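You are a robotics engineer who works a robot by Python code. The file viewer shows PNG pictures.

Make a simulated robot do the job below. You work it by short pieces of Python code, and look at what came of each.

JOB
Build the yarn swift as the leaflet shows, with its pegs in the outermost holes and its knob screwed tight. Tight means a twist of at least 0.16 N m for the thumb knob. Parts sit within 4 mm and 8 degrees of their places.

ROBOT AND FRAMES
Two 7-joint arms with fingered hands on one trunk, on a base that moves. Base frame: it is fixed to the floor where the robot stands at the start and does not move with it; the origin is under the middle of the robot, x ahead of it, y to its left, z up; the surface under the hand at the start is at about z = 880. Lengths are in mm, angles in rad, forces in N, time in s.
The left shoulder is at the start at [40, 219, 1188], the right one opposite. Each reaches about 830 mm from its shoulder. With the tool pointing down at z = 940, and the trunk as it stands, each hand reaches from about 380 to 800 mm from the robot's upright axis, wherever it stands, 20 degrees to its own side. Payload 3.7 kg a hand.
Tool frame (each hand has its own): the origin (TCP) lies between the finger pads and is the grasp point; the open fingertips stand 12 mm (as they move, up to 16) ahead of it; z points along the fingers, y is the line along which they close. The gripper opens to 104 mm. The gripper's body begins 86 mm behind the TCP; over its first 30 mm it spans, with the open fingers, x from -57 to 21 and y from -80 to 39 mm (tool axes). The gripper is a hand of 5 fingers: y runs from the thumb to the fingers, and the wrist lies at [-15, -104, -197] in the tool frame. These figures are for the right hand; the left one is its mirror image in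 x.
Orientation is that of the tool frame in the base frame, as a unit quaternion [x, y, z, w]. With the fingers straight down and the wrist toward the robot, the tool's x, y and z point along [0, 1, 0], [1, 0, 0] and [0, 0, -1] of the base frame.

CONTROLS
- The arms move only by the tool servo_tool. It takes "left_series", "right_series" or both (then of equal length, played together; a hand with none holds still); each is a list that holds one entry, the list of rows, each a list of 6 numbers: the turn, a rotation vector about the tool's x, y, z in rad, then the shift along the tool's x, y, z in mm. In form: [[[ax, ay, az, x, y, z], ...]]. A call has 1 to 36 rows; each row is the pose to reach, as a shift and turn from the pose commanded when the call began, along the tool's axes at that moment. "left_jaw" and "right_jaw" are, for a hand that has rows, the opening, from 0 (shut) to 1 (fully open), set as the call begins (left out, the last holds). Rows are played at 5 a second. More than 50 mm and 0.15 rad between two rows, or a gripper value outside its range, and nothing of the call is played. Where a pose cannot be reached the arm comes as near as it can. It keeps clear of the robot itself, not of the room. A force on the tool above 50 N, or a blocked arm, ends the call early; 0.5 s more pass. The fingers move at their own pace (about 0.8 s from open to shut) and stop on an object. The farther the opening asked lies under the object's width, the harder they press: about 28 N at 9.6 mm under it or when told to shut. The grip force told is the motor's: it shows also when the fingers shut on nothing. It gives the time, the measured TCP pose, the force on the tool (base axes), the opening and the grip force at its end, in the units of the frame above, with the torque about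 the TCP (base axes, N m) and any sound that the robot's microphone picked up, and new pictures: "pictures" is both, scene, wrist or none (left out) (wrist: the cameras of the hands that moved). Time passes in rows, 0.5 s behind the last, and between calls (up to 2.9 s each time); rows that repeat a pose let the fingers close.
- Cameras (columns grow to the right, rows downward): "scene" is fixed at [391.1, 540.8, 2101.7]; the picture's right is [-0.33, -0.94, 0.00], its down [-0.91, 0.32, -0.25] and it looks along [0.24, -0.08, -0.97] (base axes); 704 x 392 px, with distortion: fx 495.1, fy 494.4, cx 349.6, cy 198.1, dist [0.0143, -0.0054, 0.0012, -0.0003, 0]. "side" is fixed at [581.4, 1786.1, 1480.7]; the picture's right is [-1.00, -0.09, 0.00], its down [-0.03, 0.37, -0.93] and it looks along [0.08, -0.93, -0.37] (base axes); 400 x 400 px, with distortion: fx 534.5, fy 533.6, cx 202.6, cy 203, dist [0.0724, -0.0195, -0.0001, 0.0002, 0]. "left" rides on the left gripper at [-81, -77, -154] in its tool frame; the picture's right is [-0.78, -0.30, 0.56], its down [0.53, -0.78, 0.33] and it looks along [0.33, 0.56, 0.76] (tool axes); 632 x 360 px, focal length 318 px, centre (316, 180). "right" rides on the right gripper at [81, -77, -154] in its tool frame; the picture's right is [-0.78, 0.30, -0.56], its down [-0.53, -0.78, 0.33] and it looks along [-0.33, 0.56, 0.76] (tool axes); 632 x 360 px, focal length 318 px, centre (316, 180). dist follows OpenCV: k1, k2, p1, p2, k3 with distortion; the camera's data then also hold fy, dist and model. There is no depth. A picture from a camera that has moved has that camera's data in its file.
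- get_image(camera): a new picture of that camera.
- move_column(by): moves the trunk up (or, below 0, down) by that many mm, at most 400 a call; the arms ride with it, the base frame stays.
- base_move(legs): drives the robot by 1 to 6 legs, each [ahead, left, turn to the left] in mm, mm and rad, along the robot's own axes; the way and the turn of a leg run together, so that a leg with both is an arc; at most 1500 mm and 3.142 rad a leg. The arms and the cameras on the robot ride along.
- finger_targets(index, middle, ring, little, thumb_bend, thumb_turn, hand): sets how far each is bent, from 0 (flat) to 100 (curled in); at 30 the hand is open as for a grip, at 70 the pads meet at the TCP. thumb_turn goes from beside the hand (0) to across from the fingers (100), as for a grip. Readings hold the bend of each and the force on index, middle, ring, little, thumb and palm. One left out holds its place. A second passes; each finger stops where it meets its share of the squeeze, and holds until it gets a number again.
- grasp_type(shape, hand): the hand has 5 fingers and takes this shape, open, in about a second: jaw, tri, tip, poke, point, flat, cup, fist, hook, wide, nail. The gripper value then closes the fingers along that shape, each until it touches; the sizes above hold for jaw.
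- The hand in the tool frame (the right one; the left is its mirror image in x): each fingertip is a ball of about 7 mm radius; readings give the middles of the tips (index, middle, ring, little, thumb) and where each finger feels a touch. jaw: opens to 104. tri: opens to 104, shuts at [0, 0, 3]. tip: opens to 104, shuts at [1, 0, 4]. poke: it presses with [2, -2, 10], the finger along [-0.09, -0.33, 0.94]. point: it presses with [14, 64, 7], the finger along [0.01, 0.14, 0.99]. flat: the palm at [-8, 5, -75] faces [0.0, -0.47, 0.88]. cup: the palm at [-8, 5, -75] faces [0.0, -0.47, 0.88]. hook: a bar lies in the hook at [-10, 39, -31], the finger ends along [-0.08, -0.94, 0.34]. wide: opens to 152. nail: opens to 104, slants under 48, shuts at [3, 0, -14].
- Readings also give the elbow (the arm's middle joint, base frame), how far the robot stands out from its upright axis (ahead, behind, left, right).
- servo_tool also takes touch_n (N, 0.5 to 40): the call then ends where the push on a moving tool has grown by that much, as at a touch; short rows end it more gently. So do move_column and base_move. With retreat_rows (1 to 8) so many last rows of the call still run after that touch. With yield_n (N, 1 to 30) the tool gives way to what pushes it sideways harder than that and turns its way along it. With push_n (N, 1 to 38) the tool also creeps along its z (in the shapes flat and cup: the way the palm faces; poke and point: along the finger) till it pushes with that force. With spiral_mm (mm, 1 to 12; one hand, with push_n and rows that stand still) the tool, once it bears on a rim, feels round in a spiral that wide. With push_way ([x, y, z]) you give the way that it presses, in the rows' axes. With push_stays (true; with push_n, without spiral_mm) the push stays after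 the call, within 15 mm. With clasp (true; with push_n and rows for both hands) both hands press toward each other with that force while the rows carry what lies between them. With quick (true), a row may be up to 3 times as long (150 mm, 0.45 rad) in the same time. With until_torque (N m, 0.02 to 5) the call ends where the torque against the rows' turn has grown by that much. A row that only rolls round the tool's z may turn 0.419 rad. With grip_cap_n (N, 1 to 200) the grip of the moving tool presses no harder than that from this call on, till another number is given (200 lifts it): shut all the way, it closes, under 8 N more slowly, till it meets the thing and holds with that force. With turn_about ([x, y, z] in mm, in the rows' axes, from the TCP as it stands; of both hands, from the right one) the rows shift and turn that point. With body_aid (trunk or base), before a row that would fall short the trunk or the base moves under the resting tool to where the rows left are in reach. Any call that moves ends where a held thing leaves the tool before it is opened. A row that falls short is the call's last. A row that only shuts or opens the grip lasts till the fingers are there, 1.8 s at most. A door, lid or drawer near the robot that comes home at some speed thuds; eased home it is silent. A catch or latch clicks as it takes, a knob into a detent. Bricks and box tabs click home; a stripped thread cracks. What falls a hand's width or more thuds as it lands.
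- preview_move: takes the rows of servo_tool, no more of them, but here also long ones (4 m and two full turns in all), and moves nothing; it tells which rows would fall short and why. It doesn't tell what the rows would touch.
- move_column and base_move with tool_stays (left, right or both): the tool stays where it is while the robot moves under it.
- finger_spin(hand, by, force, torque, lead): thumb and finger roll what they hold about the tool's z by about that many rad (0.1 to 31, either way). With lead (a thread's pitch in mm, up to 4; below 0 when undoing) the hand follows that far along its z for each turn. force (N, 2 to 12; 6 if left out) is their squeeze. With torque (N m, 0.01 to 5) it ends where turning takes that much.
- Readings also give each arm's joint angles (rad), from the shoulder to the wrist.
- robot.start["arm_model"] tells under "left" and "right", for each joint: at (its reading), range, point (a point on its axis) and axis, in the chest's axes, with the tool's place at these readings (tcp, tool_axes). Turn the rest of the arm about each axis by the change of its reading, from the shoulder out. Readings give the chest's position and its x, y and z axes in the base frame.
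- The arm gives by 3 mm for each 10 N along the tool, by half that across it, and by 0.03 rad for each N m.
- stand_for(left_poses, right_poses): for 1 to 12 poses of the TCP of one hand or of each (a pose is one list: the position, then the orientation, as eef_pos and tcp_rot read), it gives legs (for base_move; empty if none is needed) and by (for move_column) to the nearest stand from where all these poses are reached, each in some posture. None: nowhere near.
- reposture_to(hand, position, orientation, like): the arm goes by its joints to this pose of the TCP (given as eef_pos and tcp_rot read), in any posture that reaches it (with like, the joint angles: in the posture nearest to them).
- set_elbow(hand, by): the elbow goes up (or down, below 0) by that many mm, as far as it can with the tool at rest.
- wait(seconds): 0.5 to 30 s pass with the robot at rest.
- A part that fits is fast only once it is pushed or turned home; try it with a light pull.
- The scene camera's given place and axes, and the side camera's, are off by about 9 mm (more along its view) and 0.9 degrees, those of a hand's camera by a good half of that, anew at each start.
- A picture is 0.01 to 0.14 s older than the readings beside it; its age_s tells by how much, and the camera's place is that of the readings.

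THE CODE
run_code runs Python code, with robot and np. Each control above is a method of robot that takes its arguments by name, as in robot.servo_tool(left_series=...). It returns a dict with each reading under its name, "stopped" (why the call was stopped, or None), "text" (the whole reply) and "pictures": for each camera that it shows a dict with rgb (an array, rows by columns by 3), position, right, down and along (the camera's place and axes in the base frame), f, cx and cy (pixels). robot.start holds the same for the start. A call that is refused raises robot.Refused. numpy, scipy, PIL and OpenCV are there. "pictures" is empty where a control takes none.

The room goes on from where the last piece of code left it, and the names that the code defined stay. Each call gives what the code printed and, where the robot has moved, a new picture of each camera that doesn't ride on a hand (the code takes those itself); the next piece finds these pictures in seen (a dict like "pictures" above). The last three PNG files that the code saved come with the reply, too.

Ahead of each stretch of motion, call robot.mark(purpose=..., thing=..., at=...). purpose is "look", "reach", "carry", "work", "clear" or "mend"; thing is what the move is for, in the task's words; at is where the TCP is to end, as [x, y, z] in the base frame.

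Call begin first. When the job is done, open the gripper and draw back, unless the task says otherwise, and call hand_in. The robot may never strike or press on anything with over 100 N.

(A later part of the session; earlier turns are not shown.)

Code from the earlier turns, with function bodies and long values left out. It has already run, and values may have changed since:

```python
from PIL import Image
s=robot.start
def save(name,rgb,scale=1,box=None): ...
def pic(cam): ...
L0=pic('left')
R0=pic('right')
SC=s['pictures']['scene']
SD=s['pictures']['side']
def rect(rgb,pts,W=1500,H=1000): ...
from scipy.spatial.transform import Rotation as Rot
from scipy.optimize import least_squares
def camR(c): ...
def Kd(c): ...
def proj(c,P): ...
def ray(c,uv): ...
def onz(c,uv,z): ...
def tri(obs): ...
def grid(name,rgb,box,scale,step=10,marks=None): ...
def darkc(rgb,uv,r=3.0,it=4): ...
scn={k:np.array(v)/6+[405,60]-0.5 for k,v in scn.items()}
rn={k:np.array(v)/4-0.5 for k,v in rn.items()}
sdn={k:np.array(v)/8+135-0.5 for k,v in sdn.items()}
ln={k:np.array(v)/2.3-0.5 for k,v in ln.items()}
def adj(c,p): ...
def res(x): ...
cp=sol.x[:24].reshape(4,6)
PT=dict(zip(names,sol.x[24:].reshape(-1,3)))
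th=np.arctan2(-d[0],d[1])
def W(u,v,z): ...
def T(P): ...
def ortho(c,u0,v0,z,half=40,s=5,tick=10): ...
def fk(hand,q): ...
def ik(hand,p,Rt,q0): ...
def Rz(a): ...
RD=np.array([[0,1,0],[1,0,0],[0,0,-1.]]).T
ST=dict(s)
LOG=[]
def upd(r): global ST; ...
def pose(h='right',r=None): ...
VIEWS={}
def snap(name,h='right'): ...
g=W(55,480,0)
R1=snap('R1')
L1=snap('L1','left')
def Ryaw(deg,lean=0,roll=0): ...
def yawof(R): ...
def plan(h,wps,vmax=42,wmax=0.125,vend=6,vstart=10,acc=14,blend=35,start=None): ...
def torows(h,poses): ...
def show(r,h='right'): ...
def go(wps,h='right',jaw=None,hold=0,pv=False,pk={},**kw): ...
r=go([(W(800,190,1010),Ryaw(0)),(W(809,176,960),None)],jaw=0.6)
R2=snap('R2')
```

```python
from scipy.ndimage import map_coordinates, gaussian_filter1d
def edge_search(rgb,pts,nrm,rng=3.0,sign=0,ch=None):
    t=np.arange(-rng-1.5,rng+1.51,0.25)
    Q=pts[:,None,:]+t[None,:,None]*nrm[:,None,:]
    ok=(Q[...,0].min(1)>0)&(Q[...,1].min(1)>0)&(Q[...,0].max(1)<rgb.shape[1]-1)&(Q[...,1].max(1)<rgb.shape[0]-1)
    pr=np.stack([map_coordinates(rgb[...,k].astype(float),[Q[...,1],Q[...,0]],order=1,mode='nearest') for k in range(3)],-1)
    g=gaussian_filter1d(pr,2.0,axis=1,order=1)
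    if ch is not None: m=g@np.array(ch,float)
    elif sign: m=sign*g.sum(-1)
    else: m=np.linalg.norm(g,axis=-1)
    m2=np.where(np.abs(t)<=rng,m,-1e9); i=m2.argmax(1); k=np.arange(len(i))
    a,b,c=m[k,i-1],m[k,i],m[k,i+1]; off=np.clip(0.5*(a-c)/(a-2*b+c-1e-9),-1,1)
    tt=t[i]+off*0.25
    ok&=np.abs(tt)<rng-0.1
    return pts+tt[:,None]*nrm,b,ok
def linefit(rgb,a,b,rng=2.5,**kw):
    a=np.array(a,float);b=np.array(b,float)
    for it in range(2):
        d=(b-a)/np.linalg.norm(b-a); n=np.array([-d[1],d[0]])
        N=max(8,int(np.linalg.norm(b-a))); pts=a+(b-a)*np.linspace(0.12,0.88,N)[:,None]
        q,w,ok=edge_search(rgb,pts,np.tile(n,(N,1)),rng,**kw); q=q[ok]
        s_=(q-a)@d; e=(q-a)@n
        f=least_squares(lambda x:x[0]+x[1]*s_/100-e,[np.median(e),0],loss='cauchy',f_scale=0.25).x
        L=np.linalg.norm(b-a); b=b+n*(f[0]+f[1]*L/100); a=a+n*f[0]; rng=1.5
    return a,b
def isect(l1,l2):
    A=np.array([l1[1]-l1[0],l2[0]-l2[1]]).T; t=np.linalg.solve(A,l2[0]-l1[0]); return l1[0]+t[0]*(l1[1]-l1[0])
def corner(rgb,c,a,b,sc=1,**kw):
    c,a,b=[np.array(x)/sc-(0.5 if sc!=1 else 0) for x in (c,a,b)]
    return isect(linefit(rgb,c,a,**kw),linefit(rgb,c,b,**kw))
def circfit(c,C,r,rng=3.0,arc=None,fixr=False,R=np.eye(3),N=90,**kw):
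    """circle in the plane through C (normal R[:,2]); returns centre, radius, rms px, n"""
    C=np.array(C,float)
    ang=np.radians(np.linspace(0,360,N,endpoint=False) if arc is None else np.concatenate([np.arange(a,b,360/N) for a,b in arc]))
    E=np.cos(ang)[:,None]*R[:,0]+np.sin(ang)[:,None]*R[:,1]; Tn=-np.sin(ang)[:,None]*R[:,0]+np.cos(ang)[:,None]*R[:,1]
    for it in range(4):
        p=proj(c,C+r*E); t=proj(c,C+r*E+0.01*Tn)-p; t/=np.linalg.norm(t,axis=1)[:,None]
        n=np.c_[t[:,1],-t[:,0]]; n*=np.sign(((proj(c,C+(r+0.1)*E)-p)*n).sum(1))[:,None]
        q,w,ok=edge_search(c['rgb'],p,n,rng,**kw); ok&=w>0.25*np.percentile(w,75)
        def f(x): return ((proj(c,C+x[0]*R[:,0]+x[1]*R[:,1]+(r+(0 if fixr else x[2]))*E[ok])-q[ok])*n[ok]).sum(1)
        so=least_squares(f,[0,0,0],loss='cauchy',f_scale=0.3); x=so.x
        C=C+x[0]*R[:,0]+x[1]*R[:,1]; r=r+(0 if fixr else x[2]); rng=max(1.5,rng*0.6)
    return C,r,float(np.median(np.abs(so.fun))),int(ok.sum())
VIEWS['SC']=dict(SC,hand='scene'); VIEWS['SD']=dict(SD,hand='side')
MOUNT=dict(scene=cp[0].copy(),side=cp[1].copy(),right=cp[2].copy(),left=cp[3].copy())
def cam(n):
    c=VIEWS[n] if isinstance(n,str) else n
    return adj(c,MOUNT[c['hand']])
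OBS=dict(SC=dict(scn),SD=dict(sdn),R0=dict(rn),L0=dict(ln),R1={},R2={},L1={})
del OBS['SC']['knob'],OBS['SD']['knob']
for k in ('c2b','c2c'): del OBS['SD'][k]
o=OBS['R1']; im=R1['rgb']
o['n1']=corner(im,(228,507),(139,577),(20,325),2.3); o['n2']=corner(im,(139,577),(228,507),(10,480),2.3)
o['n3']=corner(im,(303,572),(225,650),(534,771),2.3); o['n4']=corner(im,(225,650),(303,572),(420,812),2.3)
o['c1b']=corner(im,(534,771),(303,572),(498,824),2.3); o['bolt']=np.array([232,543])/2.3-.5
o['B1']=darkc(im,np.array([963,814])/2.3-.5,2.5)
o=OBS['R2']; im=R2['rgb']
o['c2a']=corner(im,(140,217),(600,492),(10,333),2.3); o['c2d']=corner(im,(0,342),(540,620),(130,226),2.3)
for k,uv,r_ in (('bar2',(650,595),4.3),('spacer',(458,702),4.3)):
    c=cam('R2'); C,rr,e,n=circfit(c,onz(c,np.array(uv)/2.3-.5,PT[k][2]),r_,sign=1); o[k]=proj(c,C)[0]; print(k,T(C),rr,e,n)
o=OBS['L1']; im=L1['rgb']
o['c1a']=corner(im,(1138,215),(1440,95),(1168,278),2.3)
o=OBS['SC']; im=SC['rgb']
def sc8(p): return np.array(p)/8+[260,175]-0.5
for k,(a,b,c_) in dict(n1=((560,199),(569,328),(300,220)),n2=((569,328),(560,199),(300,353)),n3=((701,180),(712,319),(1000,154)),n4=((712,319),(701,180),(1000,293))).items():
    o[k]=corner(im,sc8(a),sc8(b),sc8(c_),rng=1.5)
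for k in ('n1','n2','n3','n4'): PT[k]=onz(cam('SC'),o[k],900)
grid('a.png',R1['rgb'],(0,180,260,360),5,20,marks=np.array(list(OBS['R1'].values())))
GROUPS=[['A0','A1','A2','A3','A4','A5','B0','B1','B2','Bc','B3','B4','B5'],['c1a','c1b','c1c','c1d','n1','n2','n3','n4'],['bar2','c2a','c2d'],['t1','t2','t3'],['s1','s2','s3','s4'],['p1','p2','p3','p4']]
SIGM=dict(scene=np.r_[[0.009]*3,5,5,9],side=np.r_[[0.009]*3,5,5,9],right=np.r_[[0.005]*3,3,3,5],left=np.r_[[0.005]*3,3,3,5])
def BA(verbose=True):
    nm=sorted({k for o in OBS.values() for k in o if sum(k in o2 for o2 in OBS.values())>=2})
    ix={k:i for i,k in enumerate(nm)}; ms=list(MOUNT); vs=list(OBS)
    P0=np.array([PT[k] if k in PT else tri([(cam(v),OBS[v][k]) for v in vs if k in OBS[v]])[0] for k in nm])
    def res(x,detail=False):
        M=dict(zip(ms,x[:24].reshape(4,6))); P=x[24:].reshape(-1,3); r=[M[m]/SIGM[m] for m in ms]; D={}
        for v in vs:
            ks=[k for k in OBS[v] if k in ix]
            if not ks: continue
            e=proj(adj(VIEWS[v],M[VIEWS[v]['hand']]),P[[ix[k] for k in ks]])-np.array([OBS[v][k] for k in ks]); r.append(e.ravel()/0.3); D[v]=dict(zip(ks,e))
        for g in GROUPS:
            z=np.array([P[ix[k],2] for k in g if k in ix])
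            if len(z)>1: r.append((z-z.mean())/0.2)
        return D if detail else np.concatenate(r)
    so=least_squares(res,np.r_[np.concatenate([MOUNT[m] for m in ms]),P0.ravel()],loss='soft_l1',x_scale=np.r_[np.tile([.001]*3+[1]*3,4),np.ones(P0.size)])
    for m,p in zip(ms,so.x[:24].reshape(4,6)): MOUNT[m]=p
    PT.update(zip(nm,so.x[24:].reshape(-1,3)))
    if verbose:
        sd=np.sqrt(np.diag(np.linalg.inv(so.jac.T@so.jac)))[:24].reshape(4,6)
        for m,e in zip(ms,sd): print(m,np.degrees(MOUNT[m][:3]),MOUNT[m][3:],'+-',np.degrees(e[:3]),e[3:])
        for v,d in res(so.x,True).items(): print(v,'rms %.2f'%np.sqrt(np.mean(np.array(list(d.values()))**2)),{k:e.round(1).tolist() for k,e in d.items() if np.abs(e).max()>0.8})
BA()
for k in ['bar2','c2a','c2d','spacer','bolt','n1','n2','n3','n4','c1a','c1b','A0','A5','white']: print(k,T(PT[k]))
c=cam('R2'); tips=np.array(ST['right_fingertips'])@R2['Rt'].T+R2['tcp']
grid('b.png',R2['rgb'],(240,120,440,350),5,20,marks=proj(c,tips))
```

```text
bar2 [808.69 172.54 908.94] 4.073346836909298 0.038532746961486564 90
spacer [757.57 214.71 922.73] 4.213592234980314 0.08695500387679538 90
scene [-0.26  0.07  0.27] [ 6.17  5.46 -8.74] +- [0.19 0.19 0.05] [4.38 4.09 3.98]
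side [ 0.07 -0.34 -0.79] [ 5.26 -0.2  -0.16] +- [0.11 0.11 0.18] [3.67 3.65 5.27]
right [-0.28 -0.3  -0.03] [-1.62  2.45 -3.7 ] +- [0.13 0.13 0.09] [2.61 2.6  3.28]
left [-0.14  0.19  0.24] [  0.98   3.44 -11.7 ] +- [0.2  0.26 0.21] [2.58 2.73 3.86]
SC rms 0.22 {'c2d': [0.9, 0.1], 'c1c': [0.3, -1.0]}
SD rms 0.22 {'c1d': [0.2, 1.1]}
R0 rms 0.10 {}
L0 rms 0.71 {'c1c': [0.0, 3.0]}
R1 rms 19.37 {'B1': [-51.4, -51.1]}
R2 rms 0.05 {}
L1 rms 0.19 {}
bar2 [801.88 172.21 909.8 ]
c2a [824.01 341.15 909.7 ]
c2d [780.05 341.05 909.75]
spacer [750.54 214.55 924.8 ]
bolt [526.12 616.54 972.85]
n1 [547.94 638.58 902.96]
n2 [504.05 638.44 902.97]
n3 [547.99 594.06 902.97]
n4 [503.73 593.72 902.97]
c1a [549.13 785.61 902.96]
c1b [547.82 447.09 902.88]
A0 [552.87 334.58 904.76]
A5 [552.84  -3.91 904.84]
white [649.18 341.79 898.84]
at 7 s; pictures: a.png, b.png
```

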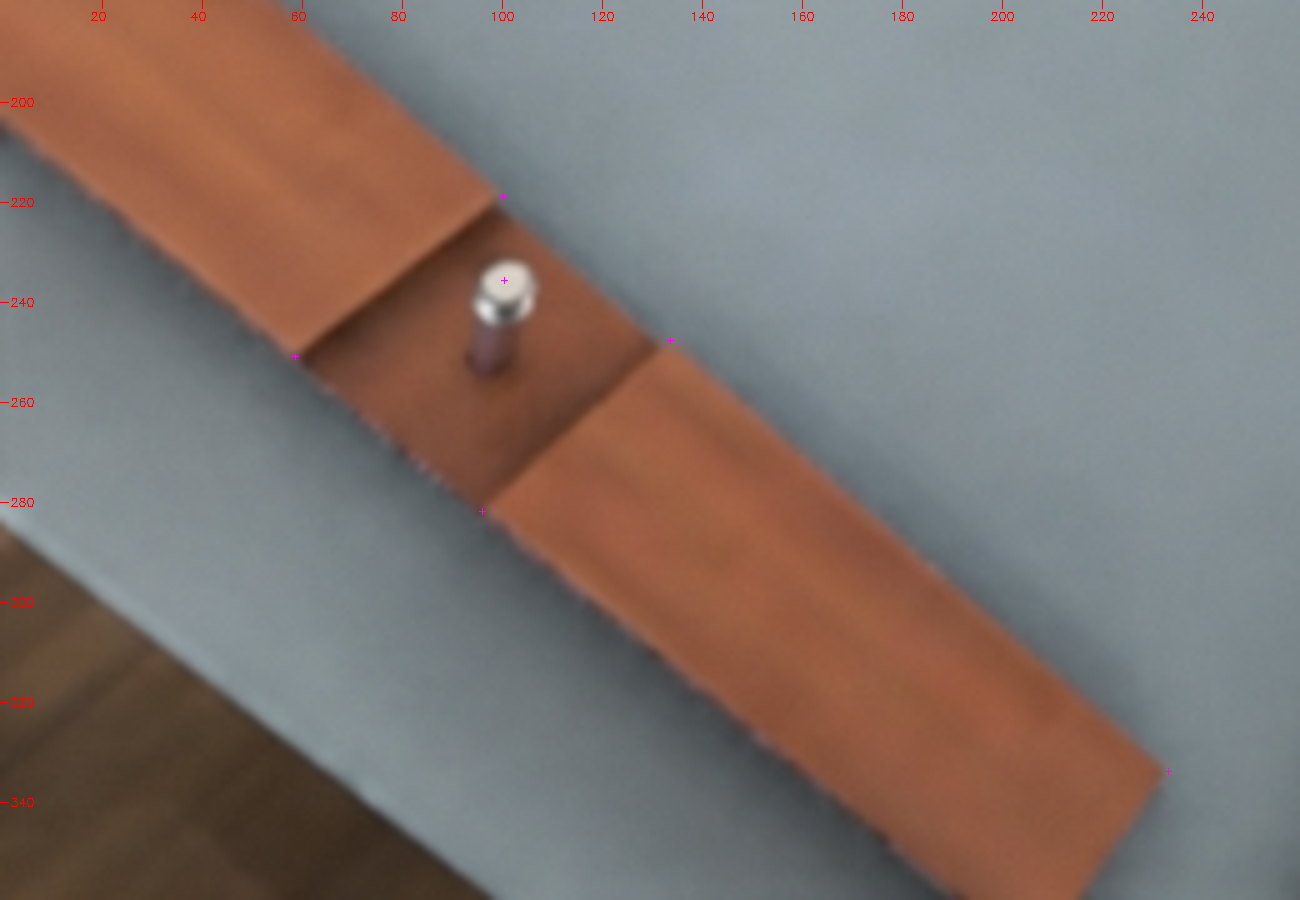

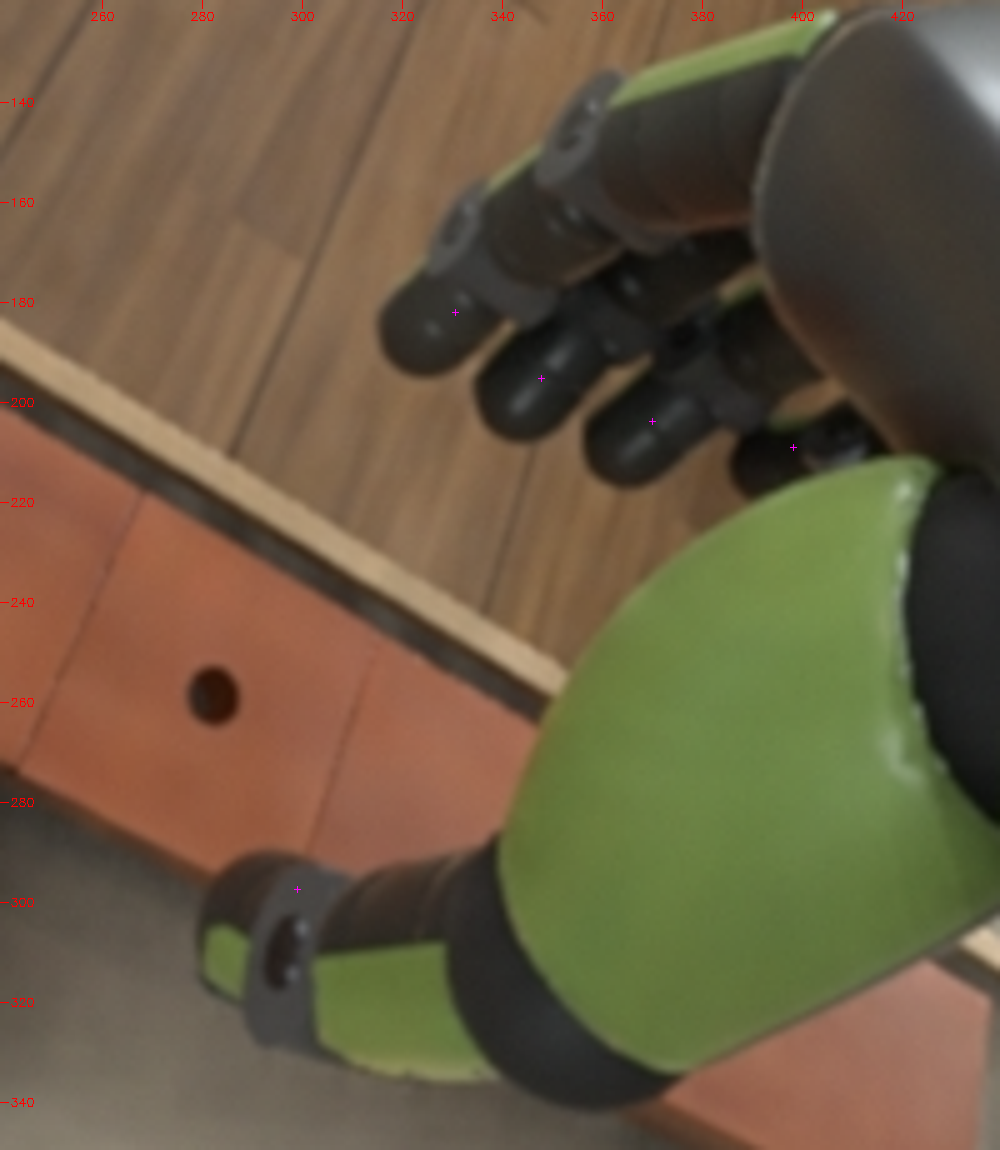

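```python
OBS['R1']['B2']=OBS['R1'].pop('B1'); del OBS['L0']['c1c']
def capfit(rgb,c0,r0,a0,a1):
    c0=np.array(c0,float)
    for it in range(3):
        an=np.radians(np.linspace(a0,a1,30)); n=np.c_[np.cos(an),np.sin(an)]
        q,w,ok=edge_search(rgb,c0+r0*n,n,2.5,sign=1)
        x=least_squares(lambda x:np.linalg.norm(q[ok]-x[:2],axis=1)-x[2],np.r_[c0,r0],loss='cauchy',f_scale=0.3).x; c0=x[:2]; r0=x[2]
    return c0,r0
TIPS=[]
for v,i,c0,r0,a0,a1 in [('R2',0,(325,185),9.5,50,215),('R2',1,(344.5,198),9.5,40,200),('R2',2,(365.5,207.5),9,40,200)]:
    cc,rr=capfit(VIEWS[v]['rgb'],c0,r0,a0,a1); print(cc,rr); TIPS.append((v,i,cc))
grid('a.png',R1['rgb'],(255,130,400,360),5,20,marks=proj(cam('R1'),np.array(R1['st']['right_fingertips'])@R1['Rt'].T+R1['tcp']))
grid('b.png',L1['rgb'],(210,120,380,360),5,20,marks=proj(cam('L1'),np.array(L1['st']['left_fingertips'])@L1['Rt'].T+L1['tcp']))
EXTRA=[]
def tipres(M,P,ix):
    r=[]
    for v,i,cc in TIPS:
        c=VIEWS[v]; h=c['hand']; t=np.array(c['st'][h+'_fingertips'][i])
        d=np.array([0,-0.6,0.8])
        ca=adj(c,M[h]); p=proj(ca,[c['tcp']+c['Rt']@(t+d*k) for k in (1,2)]); dd=p[1]-p[0]; dd/=np.linalg.norm(dd); e=cc-p[0]
        r+= [e@dd/4.0,(e[0]*dd[1]-e[1]*dd[0])/1.5]
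    return np.array(r)
EXTRA.append(tipres)
EXTRA.append(lambda M,P,ix: np.array([(P[ix['n1'],2]-902)/2.5,(np.linalg.norm(P[ix['A0']]-P[ix['A5']])-340)/0.5,(np.linalg.norm(P[ix['B0']]-P[ix['B5']])-340)/0.5]))
def BA(verbose=True):
    nm=sorted({k for o in OBS.values() for k in o if sum(k in o2 for o2 in OBS.values())>=2})
    ix={k:i for i,k in enumerate(nm)}; ms=list(MOUNT); vs=list(OBS); hv=[v for v in vs if VIEWS[v]['hand'] in('left','right')]
    P0=np.array([PT[k] if k in PT else tri([(cam(v),OBS[v][k]) for v in vs if k in OBS[v]])[0] for k in nm])
    nP=P0.size; sv=np.r_[[0.0007]*3,[0.3]*3]
    def res(x,detail=False):
        M=dict(zip(ms,x[:24].reshape(4,6))); P=x[24:24+nP].reshape(-1,3); DV=dict(zip(hv,x[24+nP:].reshape(-1,6)))
        r=[M[m]/SIGM[m] for m in ms]+[DV[v]/sv for v in hv]; D={}
        for v in vs:
            ks=[k for k in OBS[v] if k in ix]
            if not ks: continue
            e=proj(adj(VIEWS[v],M[VIEWS[v]['hand']]+DV.get(v,0)),P[[ix[k] for k in ks]])-np.array([OBS[v][k] for k in ks]); r.append(e.ravel()/0.3); D[v]=dict(zip(ks,e))
        for g in GROUPS:
            z=np.array([P[ix[k],2] for k in g if k in ix])
            if len(z)>1: r.append((z-z.mean())/0.2)
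        r+=[f(M,P,ix) for f in EXTRA]
        return D if detail else np.concatenate(r)
    so=least_squares(res,np.r_[np.concatenate([MOUNT[m] for m in ms]),P0.ravel(),np.zeros(6*len(hv))],loss='soft_l1',x_scale=np.r_[np.tile([.001]*3+[1]*3,4),np.ones(nP),np.tile([.001]*3+[1]*3,len(hv))],max_nfev=40)
    for m,p in zip(ms,so.x[:24].reshape(4,6)): MOUNT[m]=p
    PT.update(zip(nm,so.x[24:24+nP].reshape(-1,3)))
    if verbose:
        sd=np.sqrt(np.diag(np.linalg.inv(so.jac.T@so.jac)))[:24].reshape(4,6)
        for m,e in zip(ms,sd): print(m,np.degrees(MOUNT[m][:3]),MOUNT[m][3:],'+-',np.degrees(e[:3]),e[3:])
        print([(v,round(float(np.sqrt(np.mean(np.array(list(d.values()))**2))),2),{k:e.round(1).tolist() for k,e in d.items() if np.abs(e).max()>0.8}) for v,d in res(so.x,True).items() if d])
        print('extra',[f(MOUNT,so.x[24:24+nP].reshape(-1,3),ix) for f in EXTRA])
        print('view dev',np.abs(so.x[24+nP:].reshape(-1,6)/sv).max(1))
BA()
for k in ['bar2','c2a','c2d','spacer','bolt','n1','n2','n3','n4','c1a','c1b','A0','A5','white']: print(k,T(PT[k]))
print('rim corner',tri([(cam('R2'),np.array([22,97])/2.3-.5),(cam('R1'),np.array([836,470])/2.3-.5),(cam('SD'),np.array([109,398])/8+134.5)]))
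print(T(tri([(cam('R2'),np.array([22,97])/2.3-.5),(cam('R1'),np.array([836,470])/2.3-.5)])[0]))
```

```text
[324.75 185.47] 9.643414590190961
[344.25 198.11] 9.951918097845107
[365.3  207.95] 9.376271970119472
scene [-0.26  0.22  0.35] [ 2.5   2.85 -9.37] +- [0.16 0.16 0.07] [3.48 3.61 2.81]
side [ 0.11 -0.31 -0.7 ] [ 1.99  0.9  -1.85] +- [0.11 0.1  0.18] [3.18 3.16 4.84]
right [-0.21 -0.39  0.05] [ 0.89  1.27 -2.87] +- [0.17 0.13 0.1 ] [1.03 1.22 2.21]
left [-0.06  0.08  0.43] [  1.59   1.05 -10.33] +- [0.19 0.22 0.22] [2.3  2.05 2.44]
[('SC', 0.15, {}), ('SD', 0.23, {'c1d': [0.2, 1.2]}), ('R0', 0.08, {}), ('L0', 0.16, {}), ('R1', 13.01, {'B2': [-34.9, -34.0]}), ('R2', 0.04, {}), ('L1', 0.08, {})]
extra [array([ 0.31, -0.66, -0.12,  0.19,  0.35,  0.1 ]), array([ 0.06, -0.43, -0.45])]
view dev [3.54 0.24 1.18 0.92 0.27]
bar2 [804.36 171.14 909.94]
c2a [826.72 340.87 909.87]
c2d [782.52 340.78 909.91]
spacer [752.87 213.54 924.82]
bolt [529.24 616.57 972.37]
n1 [551.19 638.89 902.15]
n2 [507.09 638.74 902.16]
n3 [551.25 594.16 902.16]
n4 [506.8  593.8  902.16]
c1a [551.91 785.6  902.14]
c1b [551.06 446.66 902.1 ]
A0 [555.23 334.42 904.55]
A5 [554.64  -5.37 904.59]
white [651.66 341.29 898.81]
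rim corner (array([914.89, 165.28, 893.34]), [array([0.5, 0.8]), array([ 0.4, -0.9]), array([0.4, 0.2])])
[845.15 385.19 893.39]
at 7 s; pictures: a.png, b.png
```

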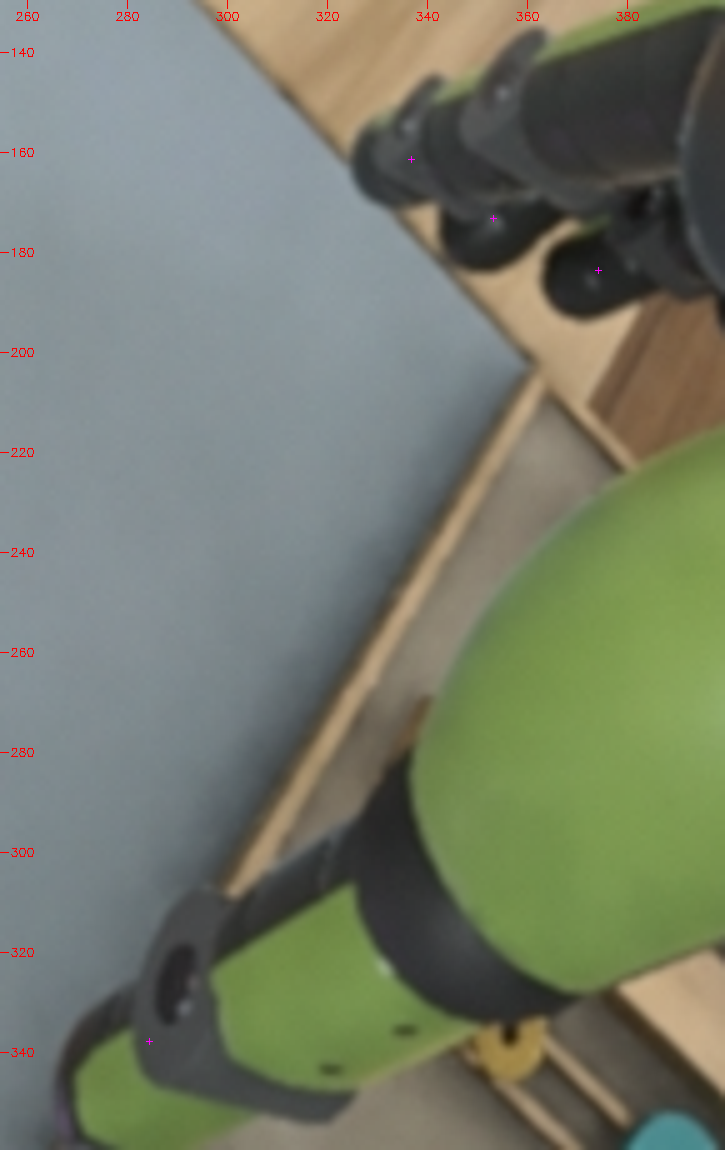

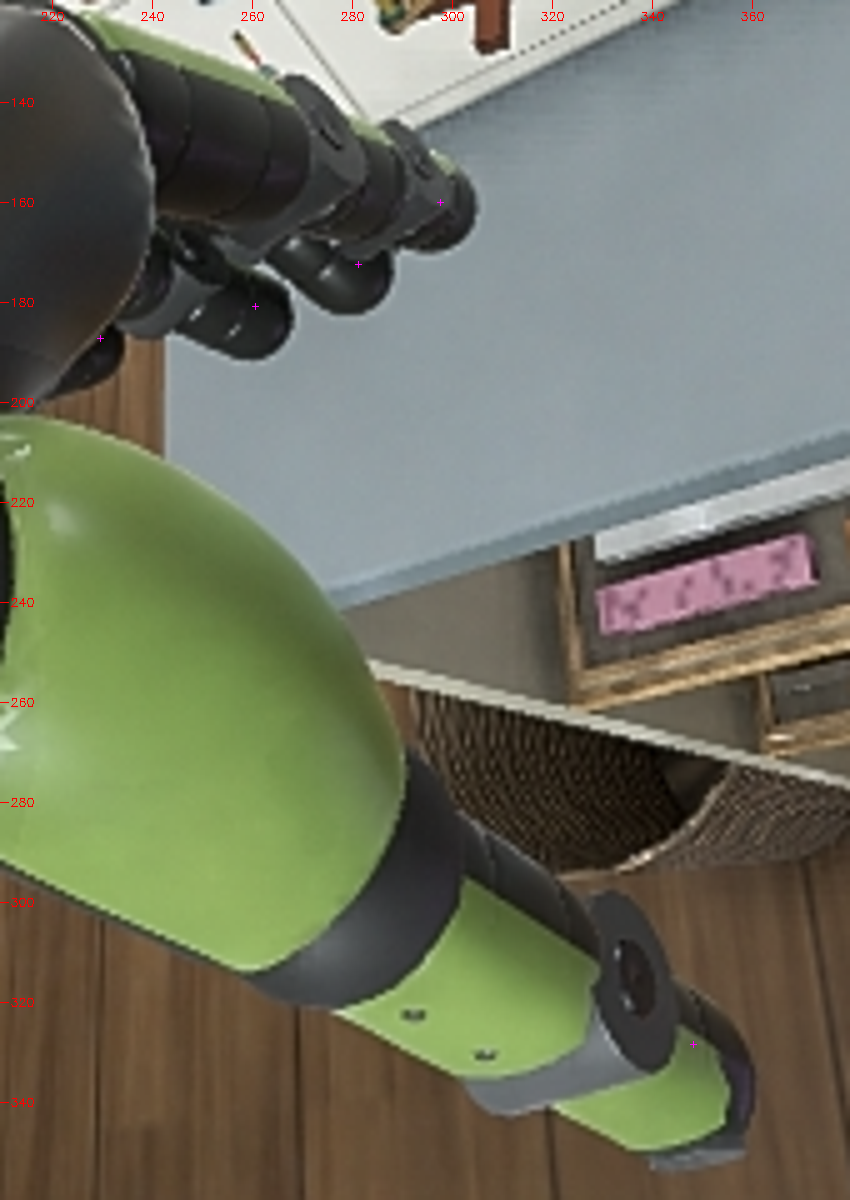

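```python
OBS['R1']['Bc']=OBS['R1'].pop('B2')
BA()
for k in ['bar2','c2a','c2d','spacer','bolt','n1','A0','A5']: print(k,T(PT[k]))
b=T(PT['bar2']); ca=T((PT['c2a']+PT['c2d'])/2); yaw_b=np.degrees(np.arctan2(-(ca[0]-b[0]),ca[1]-b[1])); print(yaw_b)
robot.mark(purpose='reach',thing='cross bar of the base',at=W(b[0],b[1]+2,b[2]-2.5).tolist())
r=go([(W(b[0],b[1]+2,b[2]+25),Ryaw(yaw_b)),(W(b[0],b[1]+2,b[2]-2.5),None)],touch_n=3,pk=dict(vmax=20,wmax=0.06,vend=4))
R3=snap('R3'); c=cam('R3')
grid('a.png',R3['rgb'],(150,100,450,360),4,20,marks=np.vstack([proj(c,np.array(ST['right_fingertips'])@R3['Rt'].T+R3['tcp']),proj(c,[PT['bar2'],PT['spacer']])]))
```

```text
scene [-0.18  0.24  0.32] [ 2.31  4.46 -8.12] +- [0.16 0.16 0.07] [3.39 3.74 2.73]
side [ 0.08 -0.35 -0.73] [ 2.96  0.31 -2.24] +- [0.11 0.1  0.18] [3.23 3.15 4.87]
right [-0.41 -0.27  0.01] [ 0.58  0.32 -2.85] +- [0.11 0.1  0.09] [1.   1.07 2.22]
left [-0.02  0.14  0.35] [ 2.2   1.06 -8.91] +- [0.18 0.23 0.21] [2.36 2.01 2.28]
[('SC', 0.14, {}), ('SD', 0.23, {'c1d': [0.2, 1.1]}), ('R0', 0.07, {}), ('L0', 0.13, {}), ('R1', 0.07, {}), ('R2', 0.04, {}), ('L1', 0.1, {})]
extra [array([ 0.22, -0.73, -0.22,  0.14,  0.25,  0.06]), array([ 0.01, -0.33, -0.33])]
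view dev [1.3  0.29 0.77 0.58 0.33]
bar2 [804.8  170.82 909.67]
c2a [827.28 340.74 909.59]
c2d [783.09 340.77 909.62]
spacer [753.29 213.43 924.46]
bolt [529.43 616.26 972.13]
n1 [551.34 638.29 902.03]
A0 [555.73 334.17 904.06]
A5 [555.24  -5.66 904.08]
-0.1296148366994006
t=10.0 right uvz=[805.67 173.55 906.3 ] yaw=0.12 tilt=[0.18 0.14] F=[0.1, 0.1, 0.9] M=[0.01, 0.0, -0.01] w=62.4 grip=0.0 ff=[0.0, 0.3, 0.0, 0.0, 0.1, 0.0] stopped=None
    right joints allow a turn about the tool's z of: [1.222, -0.524]
at 10 s; pictures: scene, side, a.png
```

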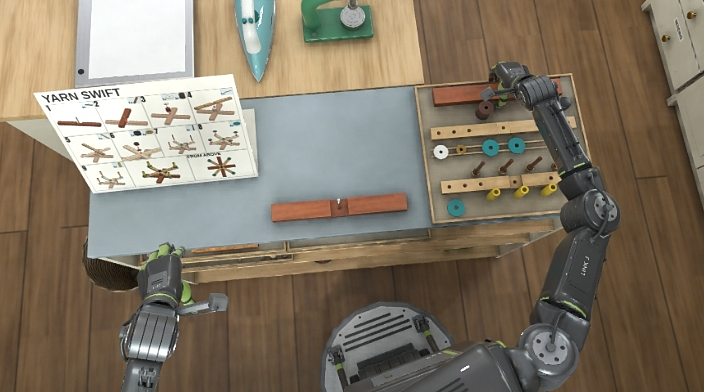

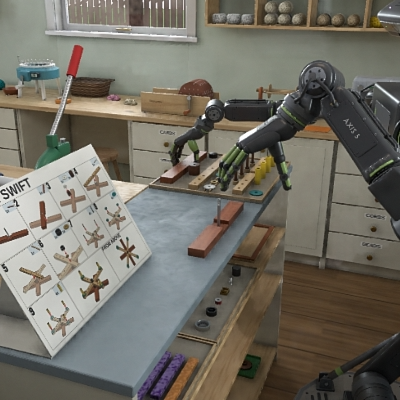

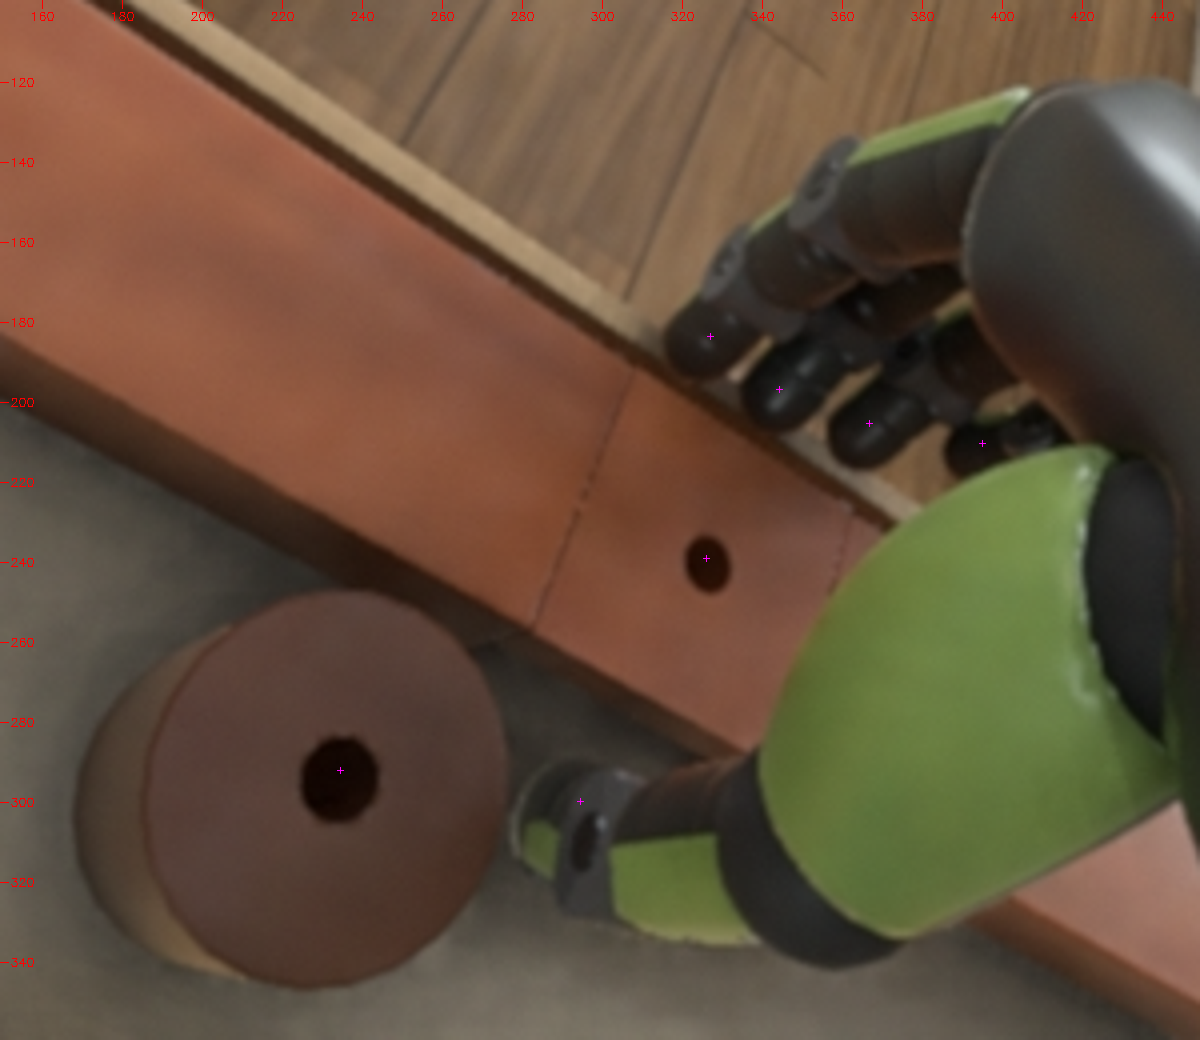

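```python
def still(n=1,h='right',jaw=None,**kw):
    a={h+'_series':[[[0.]*6]*n]}
    if jaw is not None: a[h+'_jaw']=float(jaw)
    r=upd(robot.servo_tool(**a,**kw)); show(r,h); return r
def addobs(v,k,r_,z=None,**kw):
    c=cam(v); C,rr,e,n=circfit(c,PT[k],r_,**{'sign':1,**kw}); OBS.setdefault(v,{})[k]=proj(c,C)[0]; print(v,k,T(C),round(rr,2),round(e,2),n)
addobs('R3','bar2',4.1); addobs('R3','spacer',4.2,rng=4)
r=still(1,jaw=0)
print(r['right_fingertips'],r['right_bend'])
R4=snap('R4')
robot.mark(purpose='carry',thing='cross bar of the base',at=W(529.5,616.3,990).tolist())
p,R=pose()
r=go([(p+[0,0,45],None)],pk=dict(vstart=5,acc=8,vend=14))
print(r['right_fingertips'],r['right_bend'])
R5=snap('R5')
Image.fromarray(np.vstack([R4['rgb'],R5['rgb']])).resize((1264,1440),Image.BICUBIC).save('a.png')
```

```text
R3 bar2 [804.08 170.1  909.67] 4.15 0.06 90
R3 spacer [752.41 212.99 924.46] 4.29 0.08 90
t=11.7 right uvz=[805.65 173.65 906.  ] yaw=0.19 tilt=[0.18 0.14] F=[0.0, -1.0, 0.6] M=[0.03, -0.04, 0.02] w=34.2 grip=28.5 ff=[14.4, 7.9, 3.7, 0.1, 25.6, 0.0] stopped=None
    right joints allow a turn about the tool's z of: [1.222, -0.524]
[[5.1, 26.0, 3.0], [-11.6, 26.6, 4.6], [-27.7, 24.4, 0.9], [-42.7, 22.4, -12.5], [0.2, -26.6, 2.4]] [56.0, 56.0, 56.0, 60.0, 55.0, 100.0]
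t=13.0 right uvz=[807.   173.99 951.2 ] yaw=0.12 tilt=[0.18 0.14] F=[-0.2, -0.6, -1.6] M=[0.01, -0.02, 0.03] w=33.0 grip=28.2 ff=[15.1, 8.5, 3.7, 0.0, 27.4, 0.0] stopped=None
    right joints allow a turn about the tool's z of: [1.222, -0.698]
[[6.2, 25.2, 3.7], [-10.7, 24.9, 5.0], [-28.0, 25.1, -0.9], [-43.5, 20.7, -12.1], [0.2, -26.6, 2.4]] [56.0, 56.0, 57.0, 61.0, 55.0, 100.0]
at 13 s; pictures: scene, side, a.png
```

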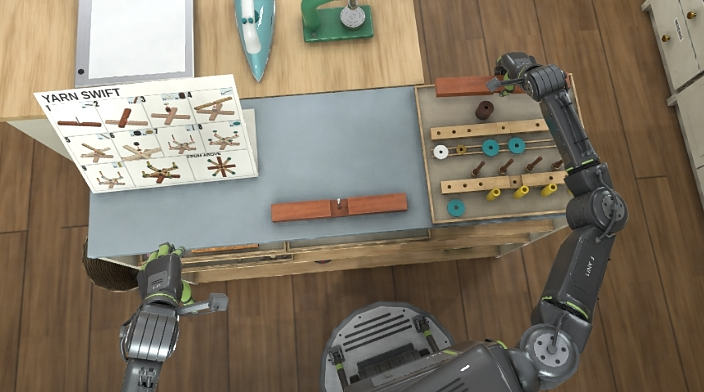

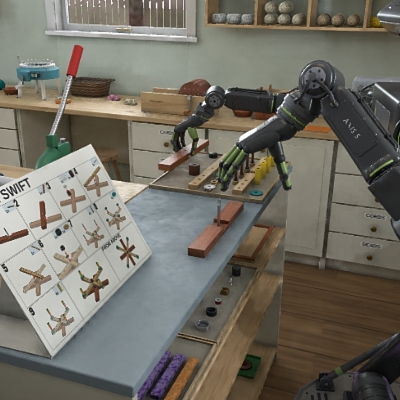

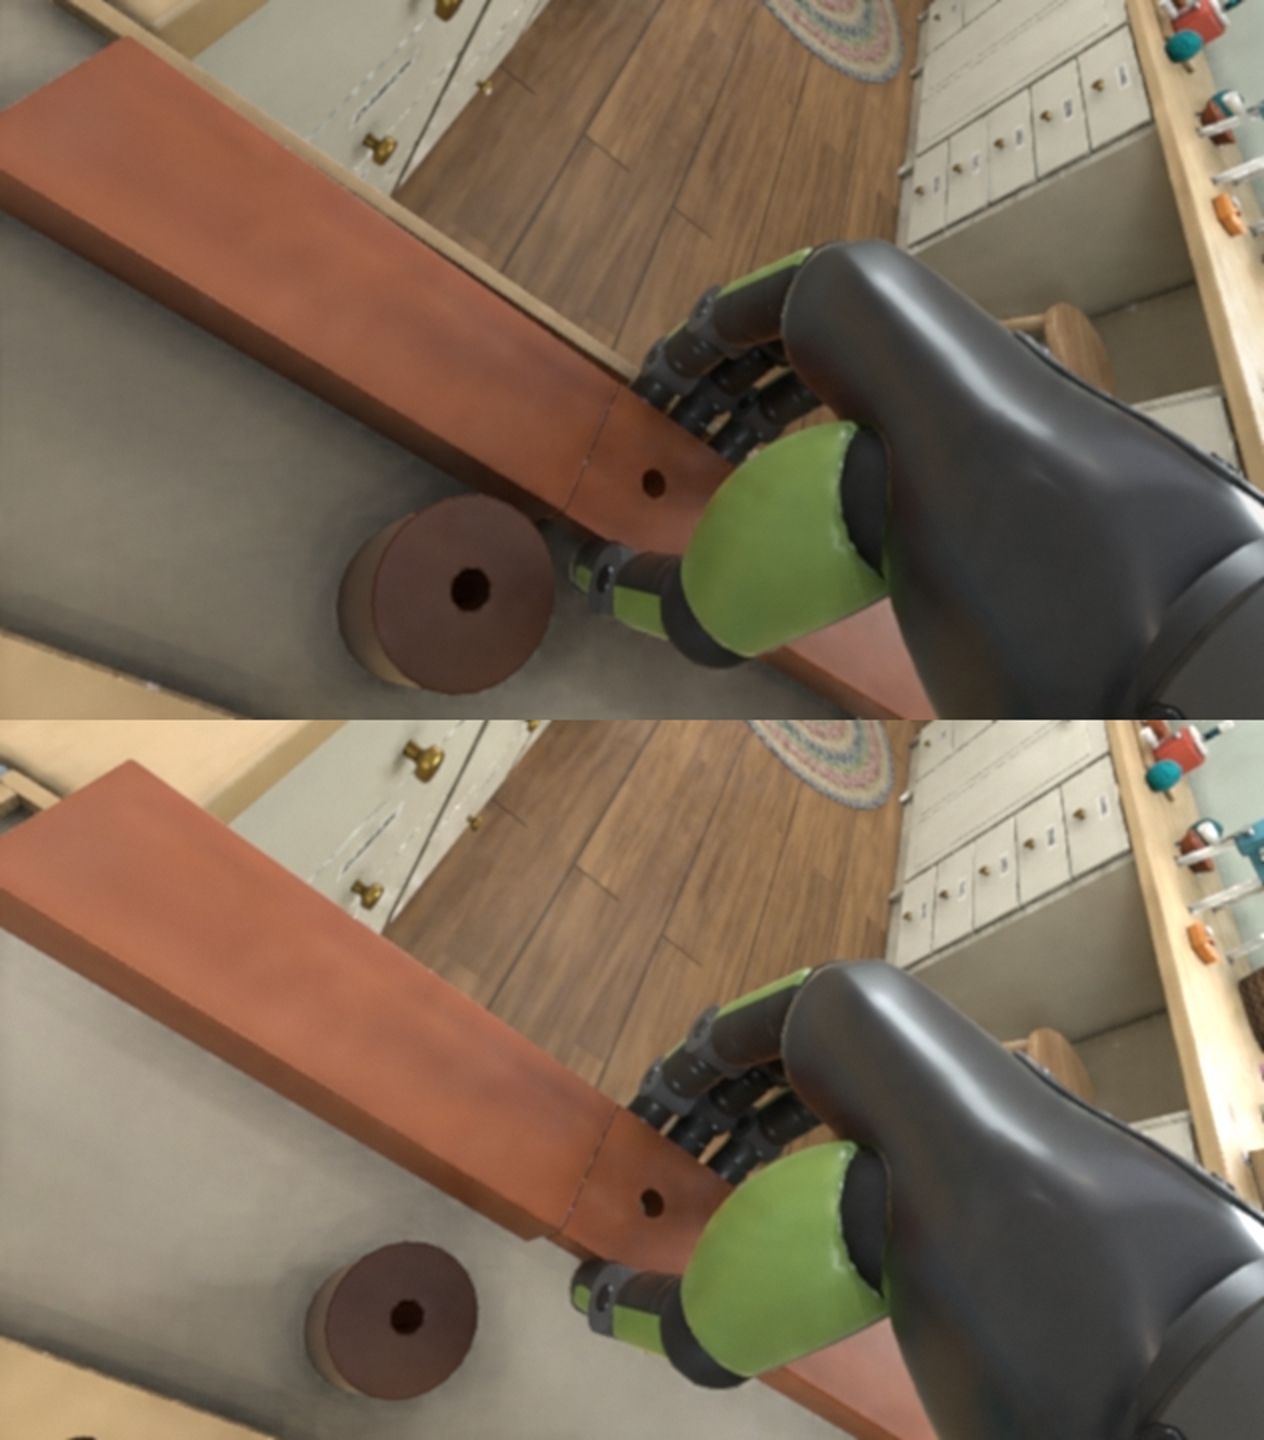

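```python
def toolcam(v):
    c=cam(v); c=dict(c); Rt=c['Rt']; c['position']=Rt.T@(c['position']-c['tcp'])
    for k in ('right','down','along'): c[k]=Rt.T@c[k]
    return c
def campose(c):
    # tool orientation with the finer digits of the camera's axes
    return camR(c)@CAMT[c['hand']].T
CAMT={}
for h in ('right','left'):
    Ms=[c['Rt'].T@camR(c) for c in VIEWS.values() if c['hand']==h]
    CAMT[h]=Rot.from_matrix(Ms).mean().as_matrix()
    print(h,[ (c['Rt'].T@(c['position']-c['tcp'])).round(2) for c in VIEWS.values() if c['hand']==h])
b1=T((PT['c1a']+PT['c1d'])/2); b2=T((PT['c1b']+PT['c1c'])/2)
e=T(PT['c1a'])-T(PT['c1b']); yaw1=np.degrees(np.arctan2(-e[0],e[1])); print('base yaw',yaw1, T(np.mean([PT[k] for k in ('n1','n2','n3','n4')],0)))
bo=T(PT['bolt']); p,R=pose(); t=T(p)
wps=[(W(t[0]-15,t[1]+25,1030),Ryaw(5)),(W(bo[0]+25,bo[1]-45,1050),Ryaw(80)),(W(bo[0],bo[1]+0,1015),Ryaw(90+yaw1))]
r=go(wps,pv=True,pk=dict(vstart=14,vmax=38,wmax=0.11))
```

```text
right [array([  83.58,  -74.62, -153.31]), array([  83.26,  -76.27, -155.55]), array([  83.66,  -77.24, -154.15]), array([  83.13,  -77.72, -154.25]), array([  83.18,  -77.82, -154.25]), array([  81.29,  -78.91, -155.15])]
left [array([ -81.41,  -77.62, -152.58]), array([ -82.7 ,  -76.62, -154.55])]
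base yaw -0.1899846031367329 [529.19 615.85 902.04]
18 every row is in reach
right fingertips at the last pose, as now bent (base frame): [[666.0, 494.0, 1008.0], [682.0, 489.0, 1008.0], [698.0, 485.0, 1012.0], [712.0, 477.0, 1024.0], [657.0, 442.0, 1009.0]]
at 13 s; pictures: scene, side
```

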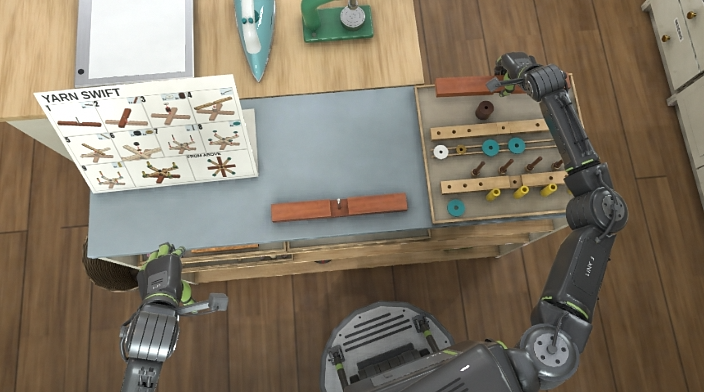

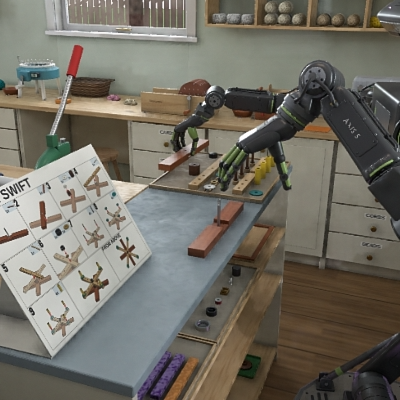

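```python
addobs('R4','spacer',4.2,rng=4); addobs('R5','spacer',4.2,rng=4)
def fkpose(st,h='right'):
    P,R,_,_=fk(h,np.array(st[h+'_joint angles'])); A=np.array(st['chest axes']).T
    return A@P+np.array(st['chest position']),A@R
for v in ['R0','R2','R3','R4','R5']:
    c=cam(v); a=onz(c,OBS[v]['spacer'],924.46); c0=VIEWS[v]; Rc=campose(c0)
    tc=c0['position']-Rc@np.array([81,-77,-154]); pf,Rf=fkpose(c0['st'])
    print(v,'cam',T(a),'| reading',T(a+c0['tcp']-tc),'| fk',T(a+pf-tc),'| tcp from cam',T(tc),'yaw %.2f %.2f'%(yawof(Rc),yawof(Rf)), np.degrees(Rot.from_matrix(Ryaw(yawof(Rc)).T@Rc).as_rotvec()))
```

```text
R4 spacer [752.38 212.93 924.46] 4.29 0.1 90
R5 spacer [752.74 212.35 924.46] 4.32 0.1 90
R0 cam [754.28 213.99 924.46] | reading [752.94 211.11 925.28] | fk [750.85 210.68 925.32] | tcp from cam [ 520.54   34.04 1138.18] yaw 14.23 14.32 [ 0.21 -0.11 -0.  ]
R2 cam [753.21 213.15 924.46] | reading [753.29 210.54 924.19] | fk [751.78 208.99 925.94] | tcp from cam [808.52 177.21 962.37] yaw 0.14 0.22 [0.13 0.11 0.  ]
R3 cam [752.41 212.99 924.46] | reading [753.04 210.73 924.22] | fk [751.23 210.06 924.53] | tcp from cam [805.04 175.8  906.54] yaw 0.12 0.05 [0.14 0.19 0.  ]
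R4 cam [752.37 212.93 924.46] | reading [753.02 210.71 924.14] | fk [750.98 210.52 924.27] | tcp from cam [805.   175.86 906.32] yaw 0.20 0.27 [0.12 0.16 0.  ]
R5 cam [752.74 212.35 924.46] | reading [754.53 212.07 923.25] | fk [751.47 211.12 924.27] | tcp from cam [805.21 174.28 952.41] yaw 0.03 0.12 [0.09 0.19 0.  ]
at 13 s; pictures: none, as the robot has not moved
```

```python
robot.mark(purpose='carry',thing='cross bar of the base',at=W(bo[0],bo[1],1015).tolist())
r=go(wps,pk=dict(vstart=14,vmax=38,wmax=0.11))
R6=snap('R6'); c=cam('R6')
grid('a.png',R6['rgb'],(0,0,480,360),3,20,marks=proj(c,[PT[k] for k in ('bolt','n1','n2','n3','n4','c1b','c1c')]))
grid('b.png',pic('side')['rgb'],(150,120,290,270),8,10)
```

```text
t=17.6 right uvz=[ 529.15  617.24 1011.8 ] yaw=89.32 tilt=[ 0.2  -0.26] F=[0.0, -0.2, -1.8] M=[0.03, -0.02, -0.01] w=32.2 grip=27.7 ff=[15.8, 8.6, 2.9, 0.1, 27.6, 0.1] stopped=None
    right joints allow a turn about the tool's z of: [3.491, -1.571]
at 18 s; pictures: scene, side, a.png, b.png
```

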